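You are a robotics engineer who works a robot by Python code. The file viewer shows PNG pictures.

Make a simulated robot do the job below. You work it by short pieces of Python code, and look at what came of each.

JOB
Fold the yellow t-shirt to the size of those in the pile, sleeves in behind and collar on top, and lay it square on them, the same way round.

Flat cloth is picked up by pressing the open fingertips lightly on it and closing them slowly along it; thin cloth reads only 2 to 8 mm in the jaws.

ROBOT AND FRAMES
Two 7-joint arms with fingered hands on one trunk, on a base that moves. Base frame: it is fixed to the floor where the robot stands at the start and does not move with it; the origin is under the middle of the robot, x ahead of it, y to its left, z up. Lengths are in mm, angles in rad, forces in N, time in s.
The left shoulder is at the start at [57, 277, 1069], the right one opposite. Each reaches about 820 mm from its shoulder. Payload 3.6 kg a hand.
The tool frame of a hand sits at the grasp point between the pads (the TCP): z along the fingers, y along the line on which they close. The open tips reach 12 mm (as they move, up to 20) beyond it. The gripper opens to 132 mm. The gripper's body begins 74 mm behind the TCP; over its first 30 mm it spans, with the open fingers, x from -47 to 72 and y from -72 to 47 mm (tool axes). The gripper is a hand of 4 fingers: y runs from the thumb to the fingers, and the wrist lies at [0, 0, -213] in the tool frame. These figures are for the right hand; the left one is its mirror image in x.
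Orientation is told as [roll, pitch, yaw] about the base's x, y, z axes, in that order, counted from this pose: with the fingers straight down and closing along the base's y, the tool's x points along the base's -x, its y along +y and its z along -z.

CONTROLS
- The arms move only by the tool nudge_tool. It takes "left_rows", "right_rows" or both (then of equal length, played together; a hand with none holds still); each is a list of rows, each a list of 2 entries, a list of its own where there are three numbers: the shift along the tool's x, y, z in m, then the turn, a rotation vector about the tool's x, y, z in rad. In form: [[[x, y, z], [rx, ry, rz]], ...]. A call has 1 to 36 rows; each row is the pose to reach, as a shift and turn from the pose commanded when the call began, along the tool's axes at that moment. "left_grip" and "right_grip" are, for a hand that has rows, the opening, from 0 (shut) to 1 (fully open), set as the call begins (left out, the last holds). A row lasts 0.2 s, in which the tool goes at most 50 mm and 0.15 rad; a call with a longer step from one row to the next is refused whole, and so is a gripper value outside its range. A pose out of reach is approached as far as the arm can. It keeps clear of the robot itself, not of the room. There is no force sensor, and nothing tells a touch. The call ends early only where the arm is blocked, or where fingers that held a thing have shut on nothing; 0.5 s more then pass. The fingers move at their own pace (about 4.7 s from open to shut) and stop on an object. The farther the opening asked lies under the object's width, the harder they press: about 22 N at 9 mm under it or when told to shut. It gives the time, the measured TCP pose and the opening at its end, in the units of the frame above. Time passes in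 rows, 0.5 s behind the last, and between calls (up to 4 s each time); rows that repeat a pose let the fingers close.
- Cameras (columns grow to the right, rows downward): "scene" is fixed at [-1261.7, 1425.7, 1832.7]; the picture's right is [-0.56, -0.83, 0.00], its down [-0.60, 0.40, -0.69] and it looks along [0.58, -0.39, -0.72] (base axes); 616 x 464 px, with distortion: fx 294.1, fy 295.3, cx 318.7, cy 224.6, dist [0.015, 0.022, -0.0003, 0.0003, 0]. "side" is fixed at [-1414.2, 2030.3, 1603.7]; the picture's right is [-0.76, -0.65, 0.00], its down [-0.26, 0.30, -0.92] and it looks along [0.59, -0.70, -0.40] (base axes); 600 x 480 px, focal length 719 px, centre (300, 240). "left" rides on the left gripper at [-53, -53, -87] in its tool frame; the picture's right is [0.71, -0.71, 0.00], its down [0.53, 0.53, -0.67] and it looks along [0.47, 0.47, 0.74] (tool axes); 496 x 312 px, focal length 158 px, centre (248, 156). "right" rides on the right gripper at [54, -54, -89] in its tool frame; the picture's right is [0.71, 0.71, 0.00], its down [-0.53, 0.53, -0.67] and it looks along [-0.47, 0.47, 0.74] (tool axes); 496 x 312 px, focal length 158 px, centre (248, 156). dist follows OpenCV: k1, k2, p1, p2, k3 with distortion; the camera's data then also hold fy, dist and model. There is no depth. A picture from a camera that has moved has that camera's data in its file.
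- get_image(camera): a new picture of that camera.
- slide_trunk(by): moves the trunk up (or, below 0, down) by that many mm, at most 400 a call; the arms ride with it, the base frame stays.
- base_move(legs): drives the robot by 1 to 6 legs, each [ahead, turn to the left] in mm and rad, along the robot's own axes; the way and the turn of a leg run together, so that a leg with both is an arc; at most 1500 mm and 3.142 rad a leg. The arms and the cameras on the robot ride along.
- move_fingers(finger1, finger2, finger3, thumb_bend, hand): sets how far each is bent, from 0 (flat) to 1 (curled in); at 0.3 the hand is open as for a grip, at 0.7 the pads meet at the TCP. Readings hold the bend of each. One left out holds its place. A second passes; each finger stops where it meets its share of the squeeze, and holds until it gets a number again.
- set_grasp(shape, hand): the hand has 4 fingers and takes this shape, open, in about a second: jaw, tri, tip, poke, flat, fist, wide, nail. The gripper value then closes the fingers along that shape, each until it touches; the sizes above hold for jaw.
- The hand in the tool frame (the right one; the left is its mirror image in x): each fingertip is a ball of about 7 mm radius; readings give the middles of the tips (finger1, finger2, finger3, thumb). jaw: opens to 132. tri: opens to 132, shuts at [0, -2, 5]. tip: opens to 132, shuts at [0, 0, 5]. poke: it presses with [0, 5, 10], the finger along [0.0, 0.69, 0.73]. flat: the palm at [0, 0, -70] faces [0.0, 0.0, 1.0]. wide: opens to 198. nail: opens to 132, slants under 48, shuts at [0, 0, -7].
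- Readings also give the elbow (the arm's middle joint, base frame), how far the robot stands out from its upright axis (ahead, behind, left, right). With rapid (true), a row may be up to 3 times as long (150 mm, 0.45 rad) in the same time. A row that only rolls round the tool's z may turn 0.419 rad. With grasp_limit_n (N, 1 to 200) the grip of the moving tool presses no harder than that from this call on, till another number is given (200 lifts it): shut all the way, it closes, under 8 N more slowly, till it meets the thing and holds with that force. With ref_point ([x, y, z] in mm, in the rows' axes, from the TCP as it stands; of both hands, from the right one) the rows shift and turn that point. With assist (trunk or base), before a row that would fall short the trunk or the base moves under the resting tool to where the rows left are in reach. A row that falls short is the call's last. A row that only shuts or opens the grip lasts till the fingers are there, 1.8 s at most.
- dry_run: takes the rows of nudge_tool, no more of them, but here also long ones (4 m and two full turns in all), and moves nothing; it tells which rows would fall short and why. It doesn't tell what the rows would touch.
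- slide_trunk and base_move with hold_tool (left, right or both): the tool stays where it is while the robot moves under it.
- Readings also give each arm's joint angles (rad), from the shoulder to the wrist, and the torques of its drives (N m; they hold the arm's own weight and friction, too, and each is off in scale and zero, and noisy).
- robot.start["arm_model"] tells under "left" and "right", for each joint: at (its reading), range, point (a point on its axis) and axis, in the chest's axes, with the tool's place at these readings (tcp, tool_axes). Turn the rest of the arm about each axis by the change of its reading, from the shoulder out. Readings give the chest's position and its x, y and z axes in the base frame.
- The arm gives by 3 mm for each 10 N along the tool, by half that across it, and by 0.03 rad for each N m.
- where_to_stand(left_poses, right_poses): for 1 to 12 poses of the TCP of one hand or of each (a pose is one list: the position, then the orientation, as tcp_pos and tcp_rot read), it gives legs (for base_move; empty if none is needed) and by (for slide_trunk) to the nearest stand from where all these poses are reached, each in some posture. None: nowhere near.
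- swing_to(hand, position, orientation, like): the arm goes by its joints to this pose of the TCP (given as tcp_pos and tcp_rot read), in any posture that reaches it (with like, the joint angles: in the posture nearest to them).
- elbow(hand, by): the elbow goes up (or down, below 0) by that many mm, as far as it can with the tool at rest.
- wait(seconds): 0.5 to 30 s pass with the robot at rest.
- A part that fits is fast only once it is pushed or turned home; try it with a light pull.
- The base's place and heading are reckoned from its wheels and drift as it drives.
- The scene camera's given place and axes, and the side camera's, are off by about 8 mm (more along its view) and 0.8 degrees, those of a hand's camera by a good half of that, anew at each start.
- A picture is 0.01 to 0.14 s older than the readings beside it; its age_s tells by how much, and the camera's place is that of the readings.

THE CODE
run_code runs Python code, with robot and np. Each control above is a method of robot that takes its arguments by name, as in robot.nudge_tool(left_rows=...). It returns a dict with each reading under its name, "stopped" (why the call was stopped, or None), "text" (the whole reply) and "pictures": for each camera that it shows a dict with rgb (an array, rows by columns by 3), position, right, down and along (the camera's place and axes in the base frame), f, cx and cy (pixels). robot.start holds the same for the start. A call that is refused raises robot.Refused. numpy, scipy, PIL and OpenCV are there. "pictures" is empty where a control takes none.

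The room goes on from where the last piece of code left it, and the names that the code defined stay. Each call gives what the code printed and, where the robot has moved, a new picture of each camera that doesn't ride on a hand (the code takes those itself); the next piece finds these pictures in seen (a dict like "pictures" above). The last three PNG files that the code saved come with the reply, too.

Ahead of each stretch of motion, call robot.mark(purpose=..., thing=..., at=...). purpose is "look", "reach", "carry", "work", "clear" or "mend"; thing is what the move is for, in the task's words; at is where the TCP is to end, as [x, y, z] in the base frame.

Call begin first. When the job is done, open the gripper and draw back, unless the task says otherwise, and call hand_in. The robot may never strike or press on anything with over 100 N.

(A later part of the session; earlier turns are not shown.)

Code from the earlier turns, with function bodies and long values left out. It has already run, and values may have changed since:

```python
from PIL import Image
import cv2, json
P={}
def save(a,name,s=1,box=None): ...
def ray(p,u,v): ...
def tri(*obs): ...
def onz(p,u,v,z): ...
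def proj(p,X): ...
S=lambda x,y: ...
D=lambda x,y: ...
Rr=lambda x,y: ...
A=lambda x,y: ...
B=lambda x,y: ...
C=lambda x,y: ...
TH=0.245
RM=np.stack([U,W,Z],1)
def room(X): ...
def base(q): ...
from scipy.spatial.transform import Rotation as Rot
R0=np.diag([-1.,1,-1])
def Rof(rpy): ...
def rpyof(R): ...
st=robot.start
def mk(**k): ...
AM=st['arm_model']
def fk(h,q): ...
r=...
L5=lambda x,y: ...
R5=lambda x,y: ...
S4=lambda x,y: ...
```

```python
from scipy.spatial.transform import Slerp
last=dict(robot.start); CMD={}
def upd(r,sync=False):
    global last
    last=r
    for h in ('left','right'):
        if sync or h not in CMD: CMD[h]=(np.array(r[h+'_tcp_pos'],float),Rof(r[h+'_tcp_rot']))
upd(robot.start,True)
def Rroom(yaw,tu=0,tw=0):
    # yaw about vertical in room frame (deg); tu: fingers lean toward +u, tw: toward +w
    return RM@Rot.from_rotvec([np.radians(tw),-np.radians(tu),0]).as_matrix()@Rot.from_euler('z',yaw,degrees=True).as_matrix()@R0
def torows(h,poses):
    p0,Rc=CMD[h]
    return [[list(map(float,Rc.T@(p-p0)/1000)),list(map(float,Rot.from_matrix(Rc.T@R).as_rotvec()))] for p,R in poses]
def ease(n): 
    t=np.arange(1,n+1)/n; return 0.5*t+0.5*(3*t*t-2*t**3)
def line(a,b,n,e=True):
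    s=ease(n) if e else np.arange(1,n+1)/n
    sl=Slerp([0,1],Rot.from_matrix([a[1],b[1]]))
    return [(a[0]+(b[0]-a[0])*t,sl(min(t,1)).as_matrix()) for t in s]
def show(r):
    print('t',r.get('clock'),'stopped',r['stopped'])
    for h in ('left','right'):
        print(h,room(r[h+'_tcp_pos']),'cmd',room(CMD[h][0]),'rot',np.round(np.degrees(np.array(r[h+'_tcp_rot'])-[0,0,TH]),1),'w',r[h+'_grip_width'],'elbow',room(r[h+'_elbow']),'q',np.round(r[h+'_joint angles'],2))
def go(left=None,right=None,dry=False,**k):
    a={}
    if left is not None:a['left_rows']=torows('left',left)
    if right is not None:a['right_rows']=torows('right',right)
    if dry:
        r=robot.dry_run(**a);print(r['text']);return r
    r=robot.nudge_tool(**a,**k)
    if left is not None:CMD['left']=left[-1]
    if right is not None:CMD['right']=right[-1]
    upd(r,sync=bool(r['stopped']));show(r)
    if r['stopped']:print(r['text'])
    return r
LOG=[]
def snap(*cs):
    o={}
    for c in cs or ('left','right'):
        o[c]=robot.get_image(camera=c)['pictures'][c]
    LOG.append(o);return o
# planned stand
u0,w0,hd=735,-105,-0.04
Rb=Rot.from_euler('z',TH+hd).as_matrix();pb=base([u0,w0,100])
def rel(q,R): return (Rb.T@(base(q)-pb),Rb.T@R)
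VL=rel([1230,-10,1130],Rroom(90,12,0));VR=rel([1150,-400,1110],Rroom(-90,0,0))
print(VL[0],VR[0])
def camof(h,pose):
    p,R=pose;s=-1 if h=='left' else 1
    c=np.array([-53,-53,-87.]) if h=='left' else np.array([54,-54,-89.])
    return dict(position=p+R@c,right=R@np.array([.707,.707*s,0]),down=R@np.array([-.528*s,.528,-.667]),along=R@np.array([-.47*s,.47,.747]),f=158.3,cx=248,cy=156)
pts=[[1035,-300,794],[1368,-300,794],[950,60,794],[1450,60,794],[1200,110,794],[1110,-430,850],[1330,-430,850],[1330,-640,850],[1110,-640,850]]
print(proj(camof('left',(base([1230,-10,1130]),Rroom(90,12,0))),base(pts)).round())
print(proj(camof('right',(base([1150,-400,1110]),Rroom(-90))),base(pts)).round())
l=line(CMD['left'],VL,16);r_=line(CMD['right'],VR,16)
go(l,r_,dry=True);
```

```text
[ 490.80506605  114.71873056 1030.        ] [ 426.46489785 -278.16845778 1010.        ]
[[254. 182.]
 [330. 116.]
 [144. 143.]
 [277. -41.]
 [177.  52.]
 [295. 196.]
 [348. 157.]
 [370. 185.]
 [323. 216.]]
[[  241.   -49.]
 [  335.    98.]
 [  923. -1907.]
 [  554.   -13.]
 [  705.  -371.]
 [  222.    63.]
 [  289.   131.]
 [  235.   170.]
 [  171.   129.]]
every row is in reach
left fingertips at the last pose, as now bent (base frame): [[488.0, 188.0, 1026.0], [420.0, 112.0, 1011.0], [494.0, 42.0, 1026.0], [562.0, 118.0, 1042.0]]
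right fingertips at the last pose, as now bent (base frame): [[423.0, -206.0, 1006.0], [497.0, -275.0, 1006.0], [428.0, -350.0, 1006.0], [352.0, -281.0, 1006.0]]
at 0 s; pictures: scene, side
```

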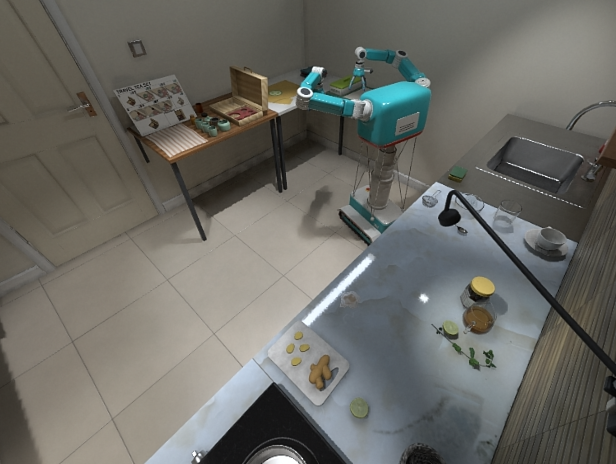

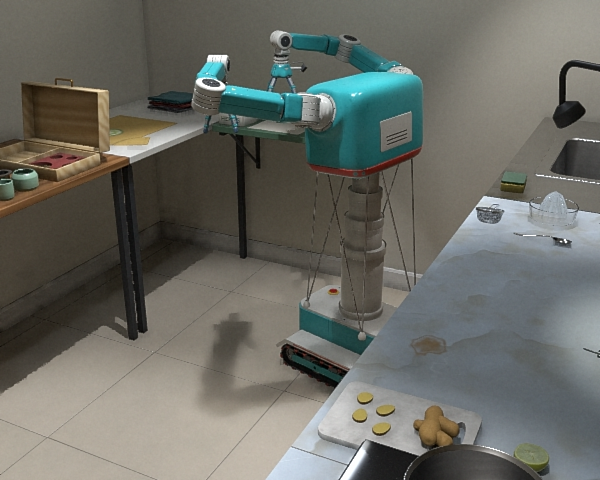

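```python
print([room(onz(*A(*q),0)) for q in [(560,665),(700,700),(830,728),(975,757),(1140,797),(1190,806)]])
print([room(onz(*A(*q),0)) for q in [(0,830),(200,715),(300,655)]])
VR=rel([1150,-370,1110],Rroom(-90,5,-22))
print(proj(camof('right',(base([1150,-370,1110]),Rroom(-90,5,-22))),base(pts)).round())
VL=rel([1240,-30,1140],Rroom(90,16,-8))
print(proj(camof('left',(base([1240,-30,1140]),Rroom(90,16,-8))),base(pts)).round())
l=line(CMD['left'],VL,16);r_=line(CMD['right'],VR,16)
go(l,r_,dry=True);
```

```text
[array([1088.2, -682.1,    0. ]), array([ 830.9, -666.6,    0. ]), array([ 612.3, -666.5,    0. ]), array([ 383.2, -673.1,    0. ]), array([ 128. , -660.2,    0. ]), array([  56.9, -665.2,    0. ])]
[array([1476.4,  116. ,    0. ]), array([1470.6, -291.2,    0. ]), array([1473.2, -534. ,    0. ])]
[[  277.  -189.]
 [  376.    66.]
 [   16.   675.]
 [  995.  -154.]
 [-1188.  1391.]
 [  239.    17.]
 [  308.   102.]
 [  249.   132.]
 [  188.    86.]]
[[234. 174.]
 [301. 104.]
 [109. 143.]
 [235. -63.]
 [135.  39.]
 [275. 183.]
 [320. 141.]
 [341. 166.]
 [302. 199.]]
every row is in reach
left fingertips at the last pose, as now bent (base frame): [[501.0, 167.0, 1027.0], [432.0, 90.0, 1016.0], [504.0, 22.0, 1047.0], [572.0, 99.0, 1057.0]]
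right fingertips at the last pose, as now bent (base frame): [[423.0, -183.0, 980.0], [496.0, -246.0, 1013.0], [426.0, -317.0, 1034.0], [352.0, -254.0, 1000.0]]
at 0 s; pictures: scene, side
```

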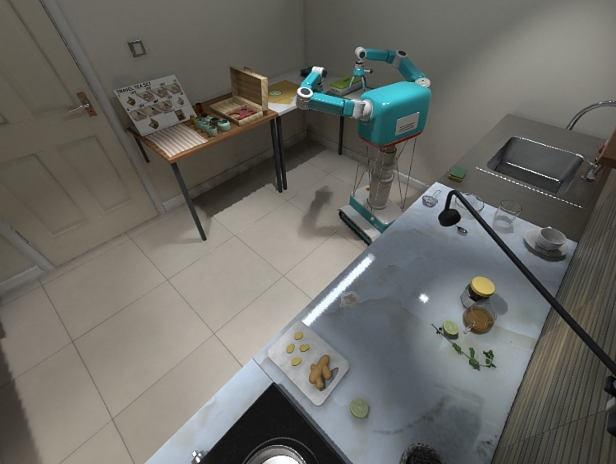

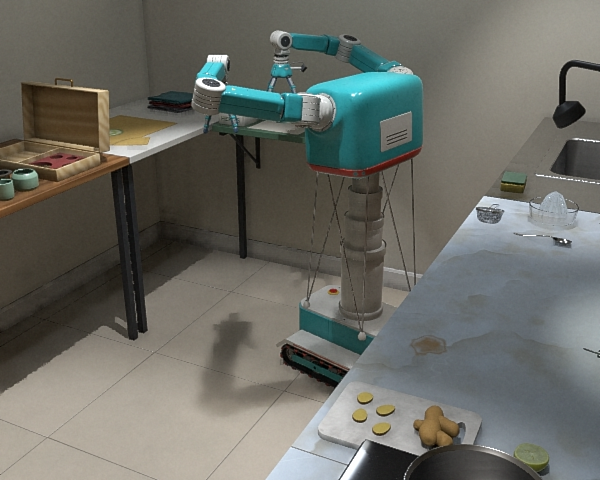

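```python
VL=rel([1240,-20,1140],Rroom(90,15,5))
robot.mark(purpose='reach',thing='yellow t-shirt',at=list(base([1240,-20,1140])))
for h in ('left','right'): r=robot.set_grasp(shape='tip',hand=h)
print(r['left_fingertips'],r['right_fingertips'],r['left_bend'])
upd(r)
l=line(CMD['left'],VL,16);r_=line(CMD['right'],VR,16)
r=go(l,r_,left_grip=0.35,right_grip=0.35)
print(r['left_fingertips'],r['right_fingertips'],r['left_bend'])
r=robot.slide_trunk(by=100);upd(r,True);print(r['text'])
```

```text
[[-96.0, -0.3, -10.1], [0.5, 73.4, 4.8], [95.9, 0.4, -10.2], [0.3, -73.1, 4.3]] [[95.1, 0.7, -8.4], [-0.1, 71.7, 5.1], [-95.1, 0.1, -7.8], [0.4, -72.7, 4.8]] [0.05, 0.3, 0.05, 0.3]
t 6.2 stopped None
left [ 510.9  -19.3 1041.8] cmd [ 511.7  -19.6 1040. ] rot [-14.8  -5.   79. ] w 46.4 elbow [ 414.9  253.9 1186.9] q [ 1.89  0.74 -1.2   1.57 -1.5   1.77  1.28]
right [ 350.8 -343.3 1011.6] cmd [ 352.4 -343.9 1010. ] rot [   5.3  -22.1 -102.6] w 44.5 elbow [ 169.4 -488.8 1226. ] q [ 2.03  1.08 -1.53  1.96  1.82 -1.8   1.18]
[[-92.6, 0.1, -6.2], [-0.3, 29.2, 5.3], [93.1, -0.5, -7.4], [0.6, -31.0, 4.3]] [[92.6, 0.0, -5.9], [-0.3, 29.8, 5.6], [-93.5, 0.1, -7.6], [0.4, -30.2, 6.1]] [0.08, 0.56, 0.08, 0.55]
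clock: 8.0
left_tcp_pos: [500.7, 105.6, 1140.6]
left_tcp_rot: [-0.255, -0.086, 1.623]
left_grip_width: 46.4
left_shape: tip
left_bend: [0.08, 0.56, 0.08, 0.55]
left_fingertips: [[-92.6, 0.1, -6.2], [-0.3, 29.2, 5.3], [93.1, -0.5, -7.4], [0.6, -31.0, 4.3]]
left_joint angles: [1.829, 0.705, -1.178, 1.522, -1.529, 1.78, 1.243]
left_joint torques: [14.57, 4.3, 5.17, -1.83, -0.09, 0.11, -0.08]
left_elbow: [333.2, 342.8, 1281.0]
right_tcp_pos: [424.6, -248.5, 1110.4]
right_tcp_rot: [0.091, -0.386, -1.543]
right_grip_width: 44.5
right_shape: tip
right_bend: [0.09, 0.56, 0.08, 0.57]
right_fingertips: [[92.6, 0.0, -5.9], [-0.3, 29.8, 5.6], [-93.5, 0.1, -7.6], [0.4, -30.2, 6.1]]
right_joint angles: [1.719, 1.012, -1.194, 1.911, 1.691, -2.012, 1.192]
right_joint torques: [11.55, 4.18, 6.08, -0.74, -0.18, -0.33, -0.1]
right_elbow: [298.0, -437.0, 1268.9]
trunk travel left (down, up): [-431.0, 245.0]
robot x, y, heading: [1.7, 1.7, -0.002]
stands out: [560.0, 250.0, 410.0, 500.0]
chest position: [7.2, 0.0, 1152.7]
chest axes: [[0.9996, 0.0, -0.0283], [0.0, 1.0, 0.0], [0.0283, 0.0, 0.9996]]
at 8 s; pictures: scene, side
```

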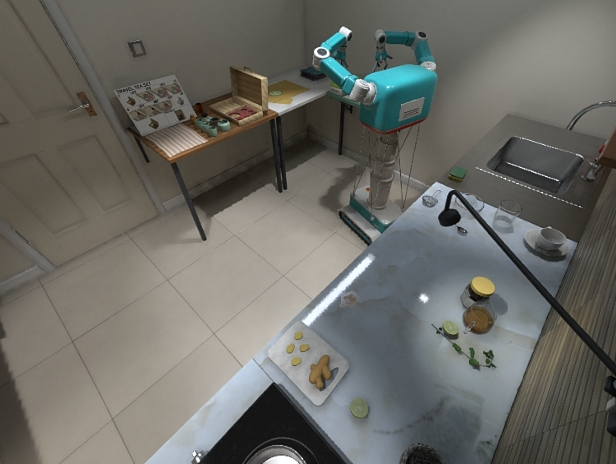

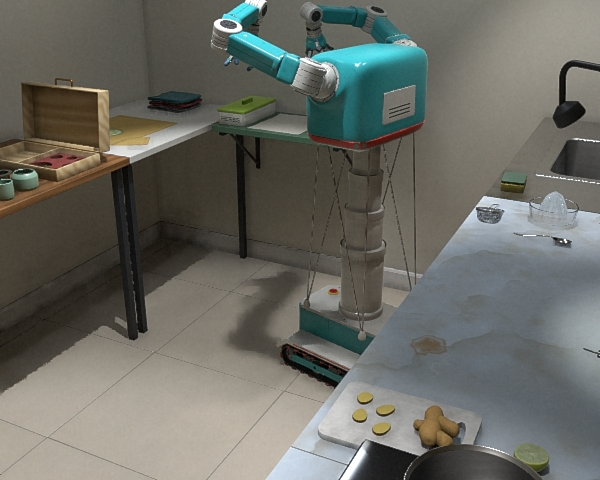

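```python
V1=snap('scene','side','left','right')
def avg(c,n=6):
    ps=[robot.get_image(camera=c)['pictures'][c] for _ in range(n)]
    p=dict(ps[-1]);p['rgb']=np.mean([q['rgb'] for q in ps],0).round().astype(np.uint8);return p
V1={c:avg(c) for c in V1}
a=Image.fromarray(V1['scene']['rgb']).crop((240,50,380,130)).resize((1120,640),Image.BICUBIC)
b=Image.fromarray(V1['side']['rgb']).crop((90,75,314,175)).resize((1120,500),Image.BICUBIC)
im=Image.new('RGB',(1120,1140));im.paste(a,(0,0));im.paste(b,(0,640));im.save('z.png')
save(V1['left']['rgb'],'l.png',2.5);save(V1['right']['rgb'],'r.png',2.5)
```

```text
at 8 s; pictures: z.png, l.png, r.png
```

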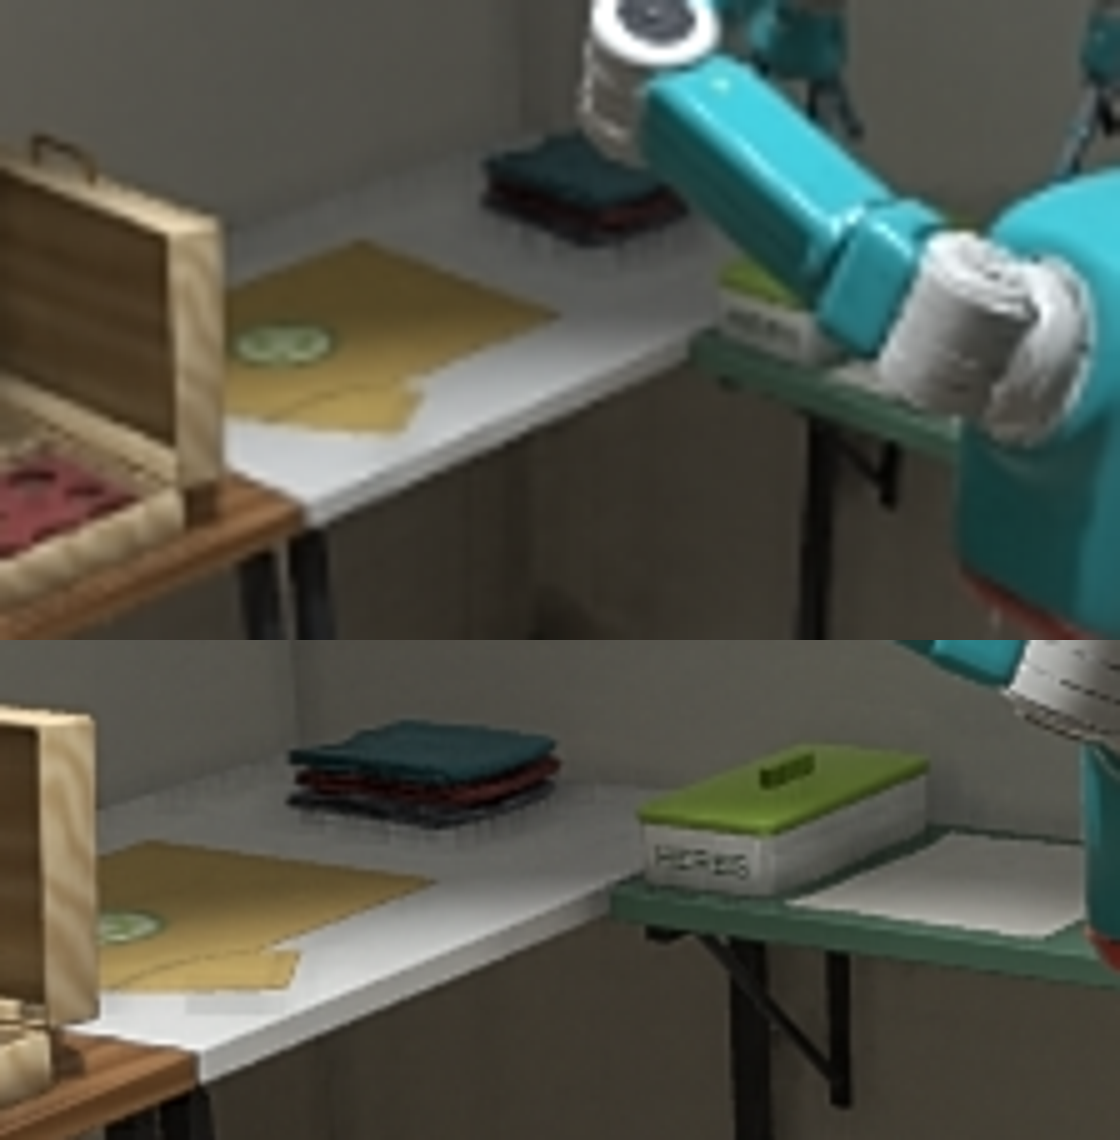

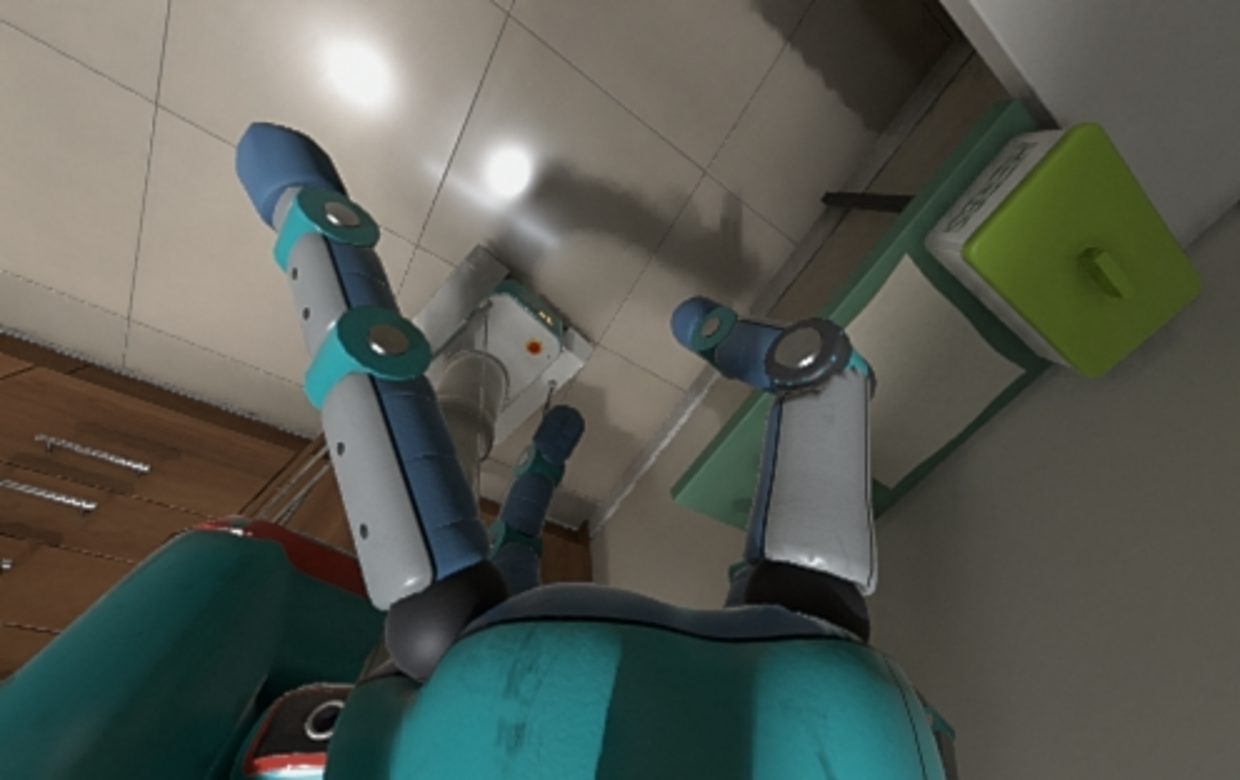

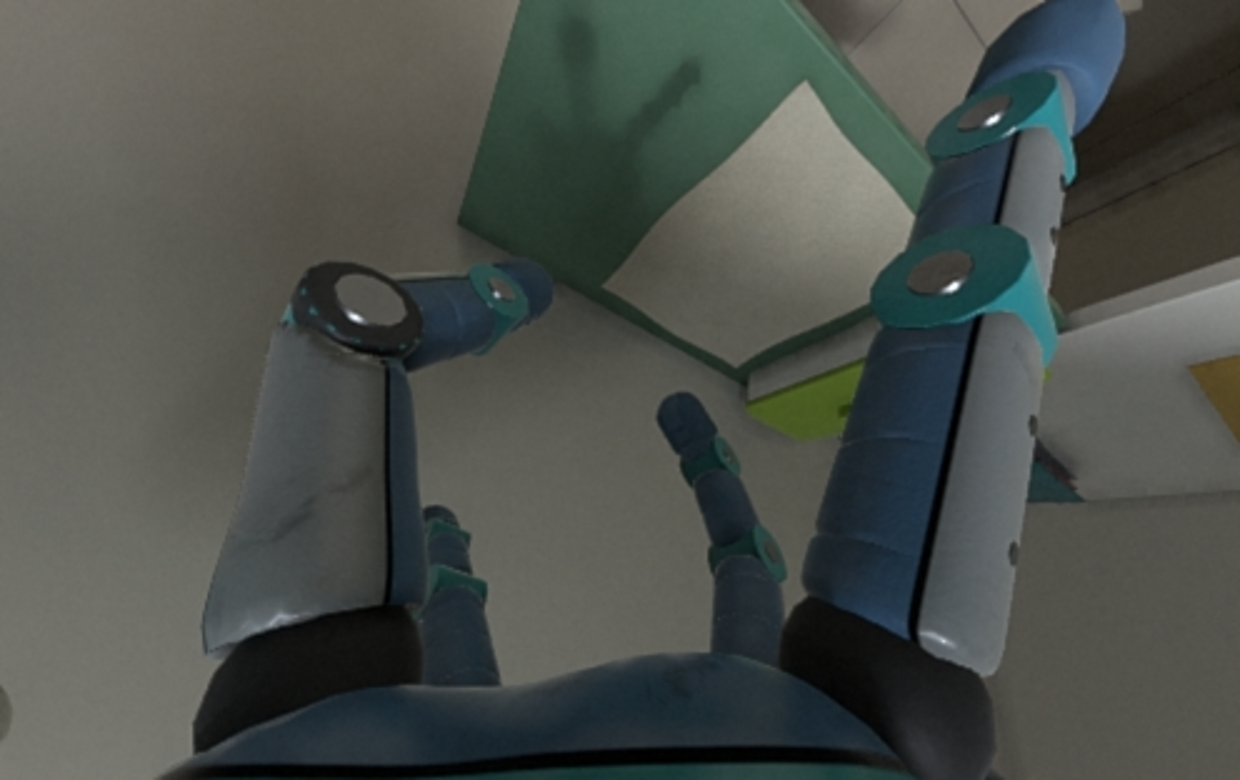

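```python
Lq=lambda x,y,V=None:((V or V1)['left'],x/2.5,y/2.5)
Rq=lambda x,y,V=None:((V or V1)['right'],x/2.5,y/2.5)
for n,o in dict(paper1=[Lq(1027,371),Rq(738,367)],paper2=[Lq(891,489),Rq(602,286)]).items():
    X,e=tri(*o);print(n,room(X),e)
for z in (785,795,805):
    print(z,[room(onz(*Lq(*q),z)) for q in [(671,492),(1012,97),(972,0),(1060,125),(1195,240),(878,513)]],[room(onz(*Rq(*q),z)) for q in [(458,222),(520,0),(800,0),(930,158),(1065,332),(1240,275),(1188,366),(1100,499),(740,382)]])
```

```text
paper1 [ 684.6 -645.3  804.5] [0.5, 0.5]
paper2 [ 435.1 -655.9  793.3] [0.3, 0.3]
785 [array([ 255.6, -326.3,  785. ]), array([ 862.2, -334.8,  785. ]), array([ 880.6, -228.3,  785. ]), array([ 880.5, -407.6,  785. ]), array([ 924.1, -704.4,  785. ]), array([ 383.7, -693.2,  785. ])] [array([ 238.4, -698.3,  785. ]), array([ 238.2, -438.9,  785. ]), array([ 405.8, -321.3,  785. ]), array([ 576., -324.,  785.]), array([ 888.8, -334.2,  785. ]), array([ 883.4, -217.6,  785. ]), array([1033.2, -273.5,  785. ]), array([1494.6, -462.3,  785. ]), array([ 740.3, -695.9,  785. ])]
795 [array([ 261.9, -318.8,  795. ]), array([ 855.4, -327.2,  795. ]), array([ 873.3, -222.9,  795. ]), array([ 873.3, -398.3,  795. ]), array([ 915.9, -688.6,  795. ]), array([ 387.3, -677.7,  795. ])] [array([ 240.2, -686.6,  795. ]), array([ 240., -434.,  795.]), array([ 403.3, -319.5,  795. ]), array([ 569.1, -322.1,  795. ]), array([ 873.7, -332. ,  795. ]), array([ 868.4, -218.5,  795. ]), array([1014.3, -272.9,  795. ]), array([1463.6, -456.8,  795. ]), array([ 729.1, -684.3,  795. ])]
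805 [array([ 268.3, -311.3,  805. ]), array([ 848.6, -319.5,  805. ]), array([ 866.1, -217.6,  805. ]), array([ 866. , -389.1,  805. ]), array([ 907.7, -672.9,  805. ]), array([ 390.9, -662.2,  805. ])] [array([ 242.1, -675. ,  805. ]), array([ 241.8, -429.1,  805. ]), array([ 400.7, -317.7,  805. ]), array([ 562.1, -320.2,  805. ]), array([ 858.5, -329.9,  805. ]), array([ 853.5, -219.4,  805. ]), array([ 995.4, -272.4,  805. ]), array([1432.6, -451.4,  805. ]), array([ 717.8, -672.7,  805. ])]
at 8 s; pictures: none, as the robot has not moved
```

```python
r=robot.base_move(legs=[[738,0.21]]);upd(r,True);print(r['text']);print(room([*r['robot x, y, heading'][:2],0]))
V2={c:avg(c) for c in ('left','right')}
save(V2['left']['rgb'],'l.png',2.5);save(V2['right']['rgb'],'r.png',2.5)
```

```text
clock: 12.5
left_tcp_pos: [1196.6, 275.8, 1141.5]
left_tcp_rot: [-0.257, -0.087, 1.834]
left_grip_width: 46.4
left_shape: tip
left_bend: [0.08, 0.56, 0.08, 0.55]
left_fingertips: [[-92.6, 0.1, -6.2], [-0.3, 29.2, 5.3], [93.1, -0.5, -7.4], [0.6, -31.0, 4.3]]
left_joint angles: [1.831, 0.703, -1.178, 1.52, -1.529, 1.78, 1.243]
left_joint torques: [13.98, 4.06, 4.83, -1.66, -0.2, -0.04, -0.04]
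left_elbow: [984.0, 473.0, 1282.1]
right_tcp_pos: [1196.1, -85.8, 1111.6]
right_tcp_rot: [0.092, -0.385, -1.333]
right_grip_width: 44.5
right_shape: tip
right_bend: [0.09, 0.56, 0.08, 0.57]
right_fingertips: [[92.6, 0.0, -5.9], [-0.3, 29.8, 5.6], [-93.5, 0.1, -7.6], [0.4, -30.2, 6.1]]
right_joint angles: [1.721, 1.012, -1.192, 1.911, 1.693, -2.012, 1.192]
right_joint torques: [11.03, 3.36, 5.85, -0.57, -0.3, -0.21, -0.05]
right_elbow: [1113.1, -296.0, 1268.8]
trunk travel left (down, up): [-430.0, 246.0]
robot x, y, heading: [729.1, 68.8, 0.213]
stands out: [550.0, 260.0, 410.0, 500.0]
chest position: [735.8, 70.0, 1152.9]
chest axes: [[0.9775, 0.2091, -0.0275], [-0.2091, 0.9779, -0.0001], [0.0268, 0.0058, 0.9996]]
[ 724.  -110.1    0. ]
at 13 s; pictures: scene, side, l.png, r.png
```

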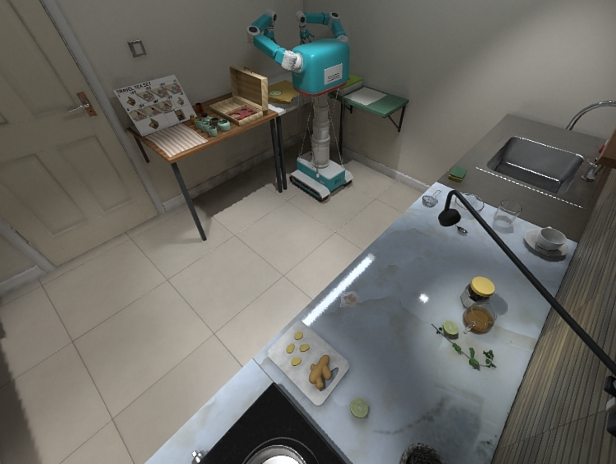

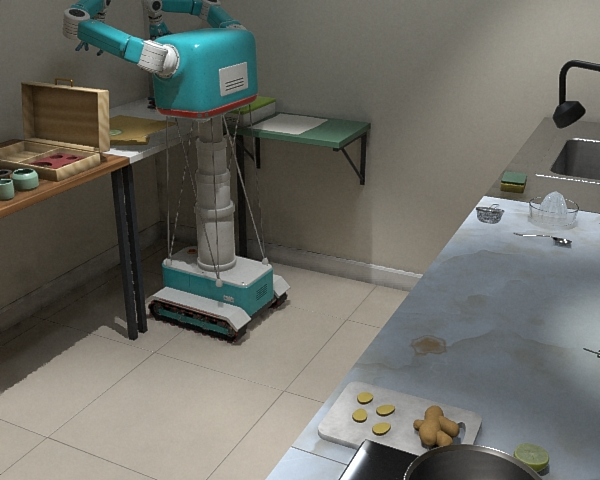

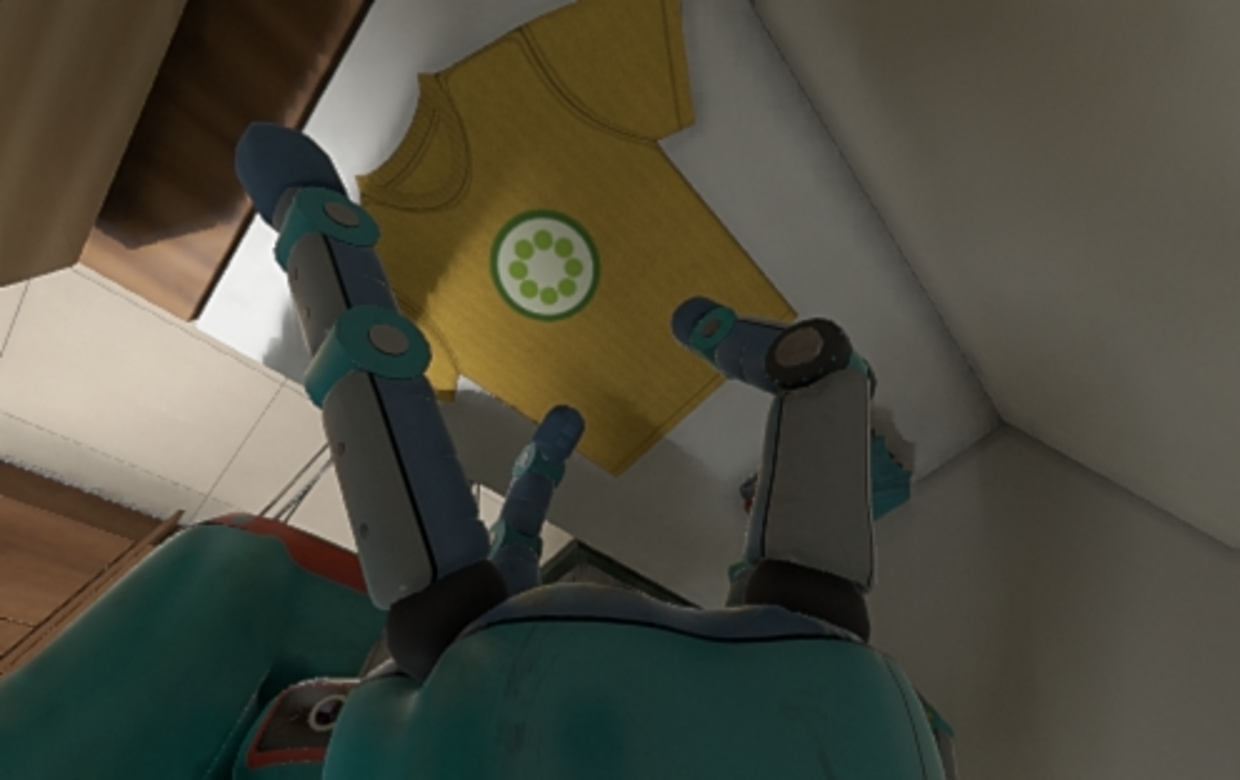

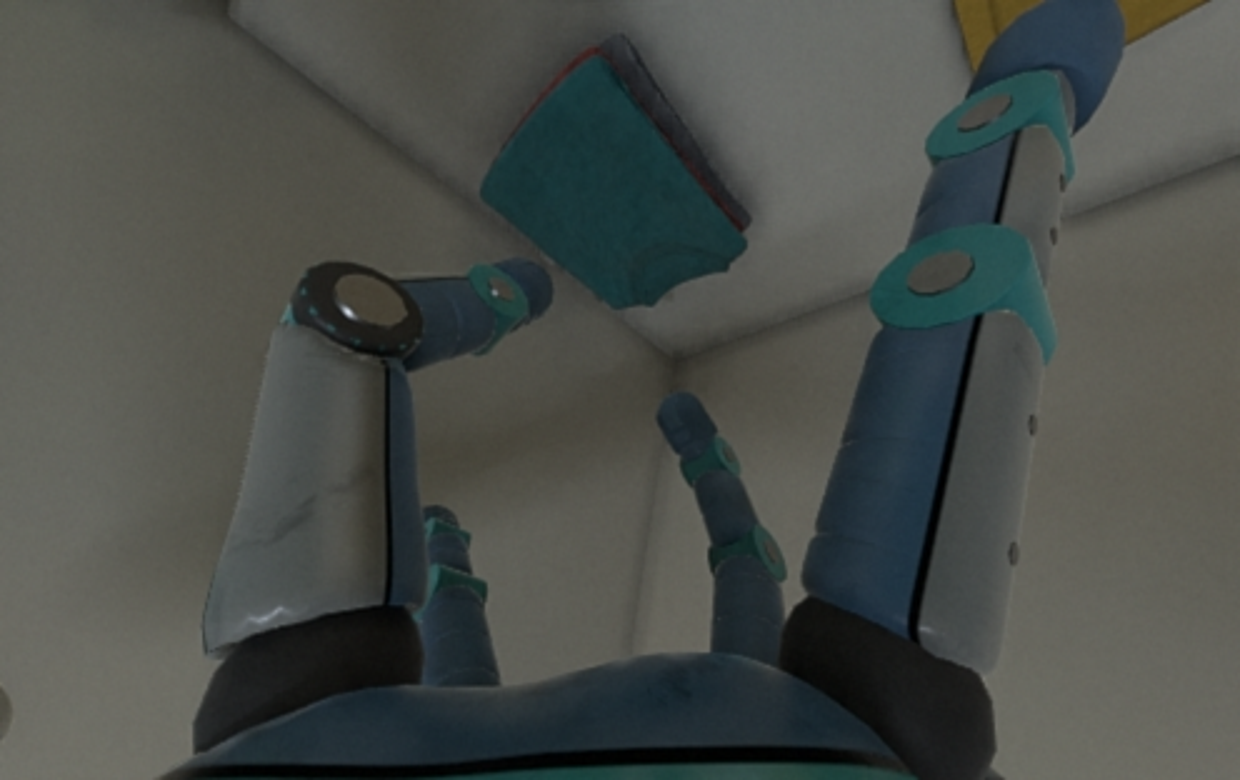

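```python
from PIL import ImageDraw
def ortho(p,z,ur=(880,1500),wr=(-700,250),s=1.4,gain=1.6,grid=50,name=None,marks=()):
    us=np.arange(ur[1],ur[0],-1/s);ws=np.arange(wr[1],wr[0],-1/s)
    Wg,Ug=np.meshgrid(ws,us);X=base(np.stack([Ug,Wg,np.full_like(Ug,z)],-1))
    uv=proj(p,X).astype(np.float32);bad=((X-p['position'])@p['along'])<1;uv[bad]=-10
    im=cv2.remap(p['rgb'],uv[...,0]-.5*0,uv[...,1]-.5*0,cv2.INTER_CUBIC)
    im=Image.fromarray(np.clip(im*gain,0,255).astype(np.uint8));d=ImageDraw.Draw(im,'RGBA')
    if grid:
        for u in range(int(np.ceil(ur[0]/grid))*grid,ur[1],grid):
            y=(ur[1]-u)*s;d.line([(0,y),(im.width,y)],fill=(255,255,255,50));d.text((2,y),str(u),fill=(255,80,80,255))
        for w in range(int(np.ceil(wr[0]/grid))*grid,wr[1],grid):
            x=(wr[1]-w)*s;d.line([(x,0),(x,im.height)],fill=(255,255,255,50));d.text((x+2,2),str(w),fill=(255,80,80,255))
    for m in marks:
        x=(wr[1]-m[1])*s;y=(ur[1]-m[0])*s;d.ellipse([x-3,y-3,x+3,y+3],outline=(255,0,0,255))
    if name: im.save(name)
    return im
L2=lambda x,y:(V2['left'],x/2.5,y/2.5);R2=lambda x,y:(V2['right'],x/2.5,y/2.5)
X,e=tri(L2(1003,422),R2(676,358));print('room corner on table',room(X),e)
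X,e=tri(L2(910,497),R2(620,310));print('pile far right',room(X),e)
ortho(V2['left'],789,wr=(-450,280),s=1.7,name='a.png');ortho(V2['right'],850,ur=(1000,1400),wr=(-720,-350),s=3,gain=2.2,name='b.png')
save(V2['left']['rgb'],'c.png',5,(120,0,340,200))
```

```text
room corner on table [1477.7 -686.3  790.5] [1.0, 1.0]
pile far right [1294.8 -614.8  852.5] [0.7, 0.7]
at 13 s; pictures: a.png, b.png, c.png
```

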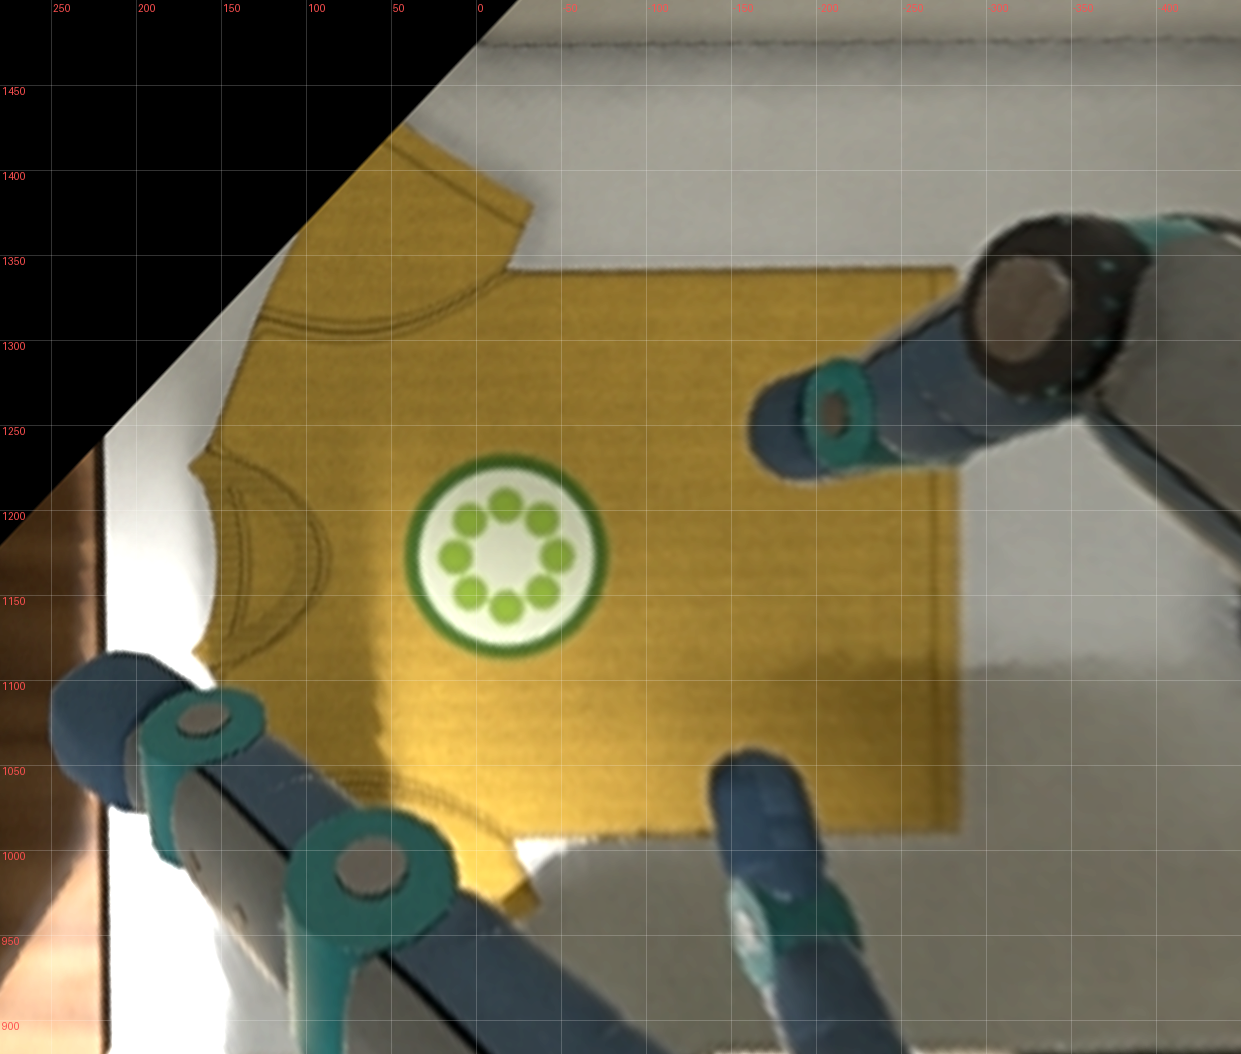

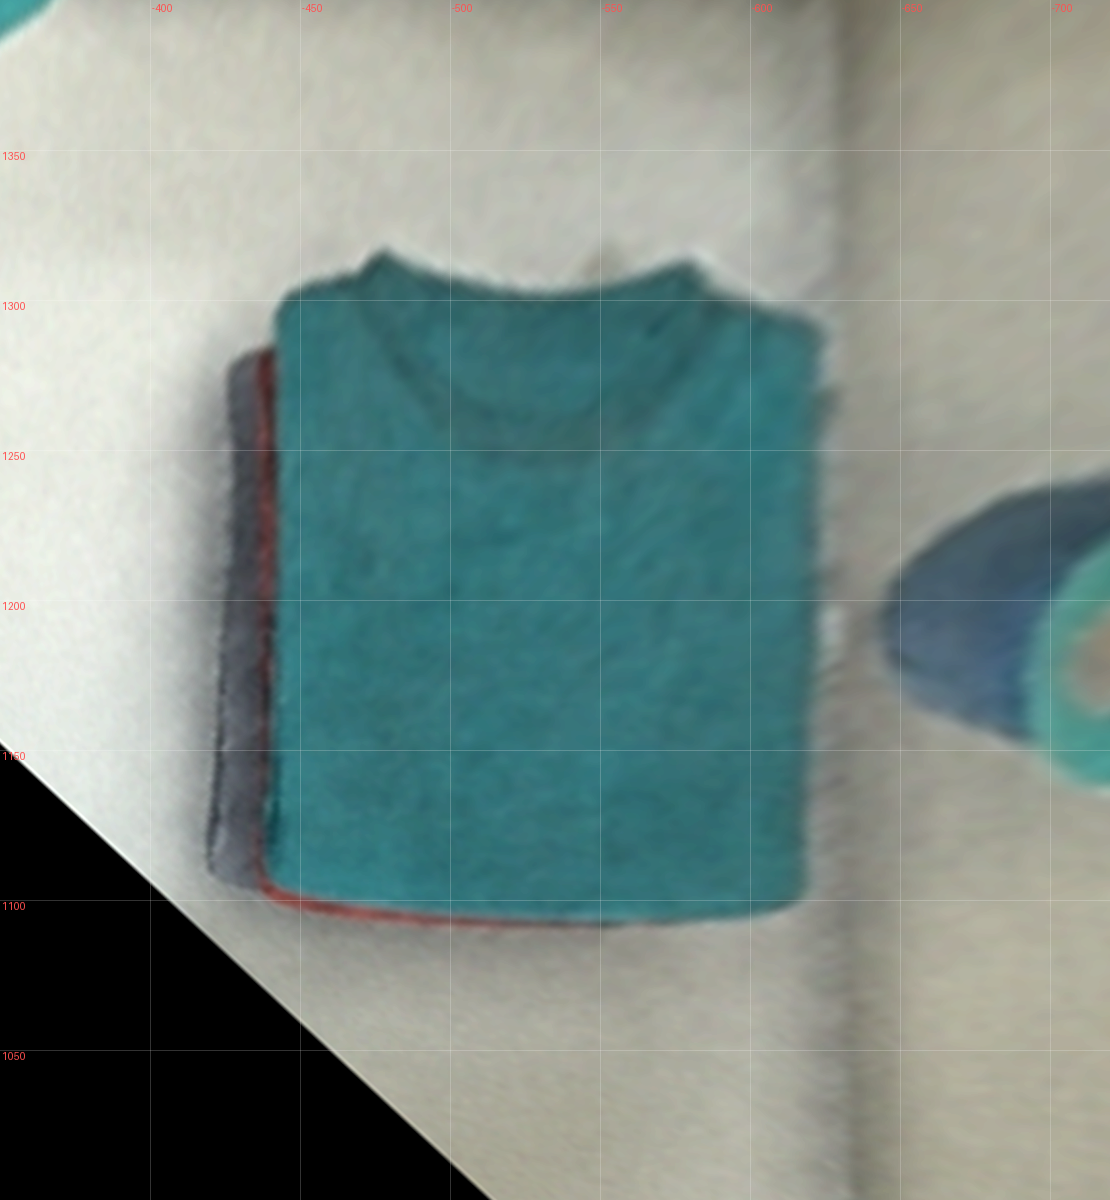

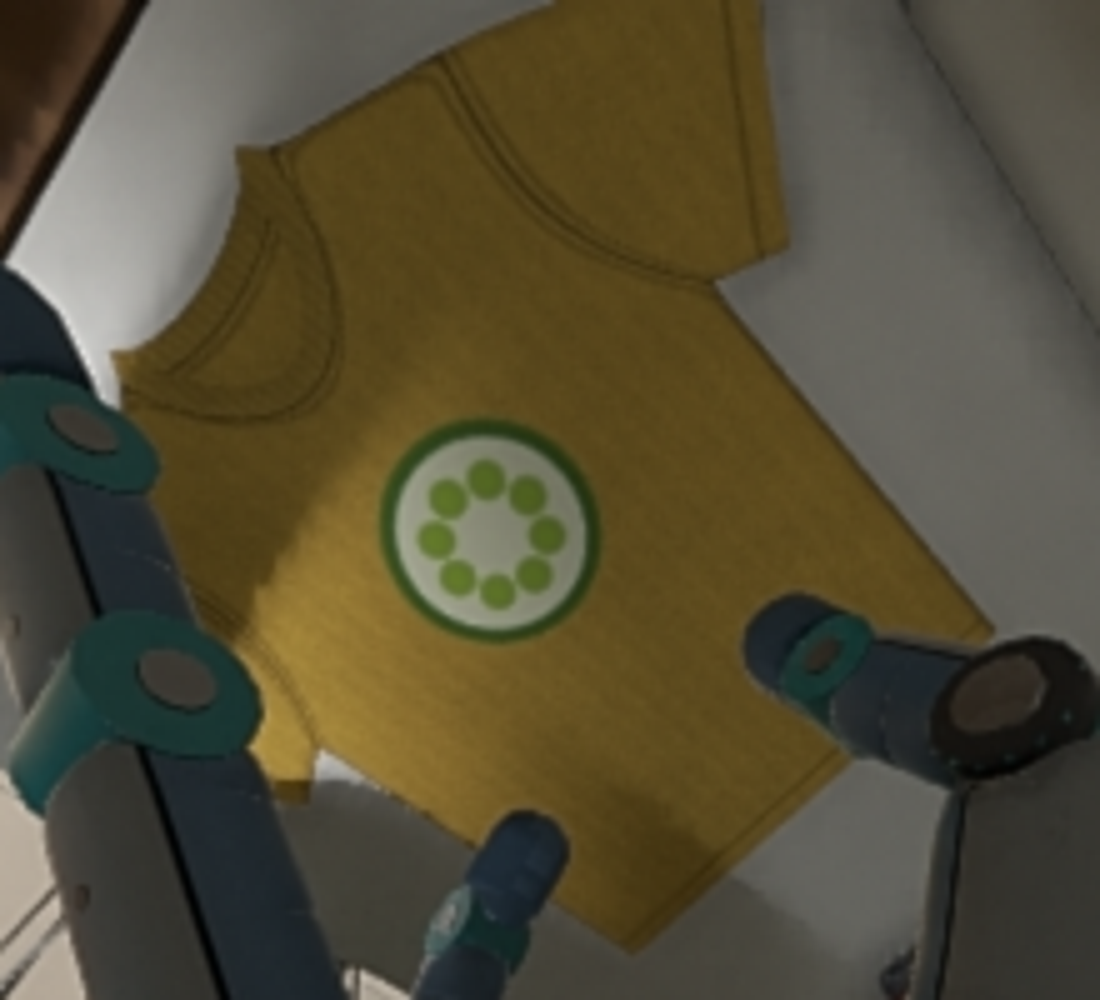

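```python
from scipy.optimize import least_squares
print('corner L',room(onz(*L2(194,320),789)), 'lid pts',[room(onz(*L2(*q),z)) for q in [(78,262),(185,0)] for z in (789,850,1040)])
KP=np.array([[878,219,789],[1009,-284,789],[1343,-282,789],[969,-36,789],[1173,-17,789],[1300,-443,850],[1098,-618,850],[1102,-441,850]])
sc=np.array([[307,507],[560,315],[361,240],[423,394],[283,343],[484,165],[np.nan,np.nan],[598,207]])/8+[240,50]
sd=(np.array([[198,1056],[438,881],[149,840],[302,951],[125,927],[290,754],[556,741],[450,779]])-[0,640])/5+[90,75]
def adj(p,x):
    q=dict(p);Rr_=Rot.from_rotvec(x[:3]).as_matrix()
    for k in ('right','down','along'):q[k]=Rr_@p[k]
    q['position']=p['position']+x[3:];return q
CAL={}
for c,obs in (('scene',sc),('side',sd)):
    ok=~np.isnan(obs[:,0])
    f=lambda x:np.r_[(proj(adj(V1[c],x),base(KP[ok]))-obs[ok]).ravel(),x[:3]/0.014,x[3:]/8]
    s=least_squares(f,np.zeros(6));CAL[c]=s.x;print(c,s.x.round(4),s.fun[:-6].round(1))
sC=adj(V1['scene'],CAL['scene']);sD=adj(V1['side'],CAL['side'])
A=lambda x,y:(sD,60+x/3.5,60+y/3.5);B=lambda x,y:(sC,200+x/5,40+y/5)
for n,o in dict(near_top=[A(168,105),B(338,186)],far_top=[(sD,22,82),B(150,133)],handle=[A(40,68),B(258,150)],near_bot=[A(172,316),B(338,345)]).items():
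    X,e=tri(*o);print(n,room(X),e)
```

```text
corner L [879.9 215.6 789. ] lid pts [array([871.5, 311.1, 789. ]), array([922.7, 272.3, 850. ]), array([1082.3,  151.4, 1040. ]), array([1140.1,  316.4,  789. ]), array([1155.4,  276.9,  850. ]), array([1203. ,  153.8, 1040. ])]
scene [-0.0127 -0.0063  0.0056 -0.0444 -1.4477  1.148 ] [ 0.2 -0.7  0.3  0.5 -0.5  0.3  0.7  0.3  0.4  0.6 -1.  -0.6 -0.2 -0.5]
side [-4.9000e-03  6.6000e-03  1.0000e-03 -5.6708e+00  3.5197e+00  7.0880e-01] [ 0.9 -1.1  1.   0.9 -0.4  0.7  1.6  1.1 -4.4  0.9 -0.9 -0.7  1.5 -0.6
  1.  -1.2]
near_top [ 931.3  247.4 1045.9] [0.9, 0.9]
far_top [1287.9  317.5 1053.5] [1.2, 1.2]
handle [1064.9  285.1 1075.8] [4.7, 4.7]
near_bot [914.8 294.1 830.7] [0.7, 0.7]
at 13 s; pictures: none, as the robot has not moved
```

```python
ok=np.arange(5)
f=lambda x:np.r_[(proj(adj(V1['side'],x),base(KP[ok]))-sd[ok]).ravel(),x[:3]/0.014,x[3:]/8]
s=least_squares(f,np.zeros(6));print(s.x,s.fun.round(1));sD=adj(V1['side'],s.x)
Dz=lambda x,y:(sD,90+x/5,75+(y-640)/5)
for n,o in dict(farleft=[Dz(292,757),R2(747,240)],nearleft=[Dz(450,779),R2(600,54)],nearright=[Dz(556,741),R2(480,194)],farright=[Dz(405,721),R2(618,310)],botnl=[Dz(440,820),R2(620,34)],botfl=[Dz(288,800),R2(751,221)]).items():
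    X,e=tri(*o);print(n,room(X),e)
print(room(V2['right']['position']),room(V2['left']['position']))
save(np.clip(V1['side']['rgb']*1.8,0,255).astype(np.uint8),'a.png',14,(140,84,210,120))
save(np.clip(V2['left']['rgb']*1.8,0,255).astype(np.uint8),'b.png',10,(290,150,390,220))
save(np.clip(V2['right']['rgb']*2.2,0,255).astype(np.uint8),'c.png',8,(180,5,320,135))
```

```text
[ 2.56618346e-05  4.95981537e-03  9.72101216e-04 -3.72197645e+00
 -1.19064158e+00  2.75920015e+00] [ 1.2 -1.5  1.3  0.2 -0.2  0.2  1.9  0.6 -4.2  0.6  0.   0.4  0.1 -0.5
 -0.1  0.3]
farleft [1300.3 -446.3  840.5] [2.5, 2.5]
nearleft [1109.5 -442.6  839.6] [1.3, 1.3]
nearright [1102.7 -615.1  844.7] [3.9, 3.9]
farright [1302.  -633.2  839. ] [1.9, 1.9]
botnl [1117.2 -437.8  801.3] [4.0, 4.0]
botfl [1312.7 -451.4  796.1] [2.0, 2.0]
[1079.  -291.6 1168.6] [1254.4   21.  1244.9]
at 13 s; pictures: a.png, b.png, c.png
```

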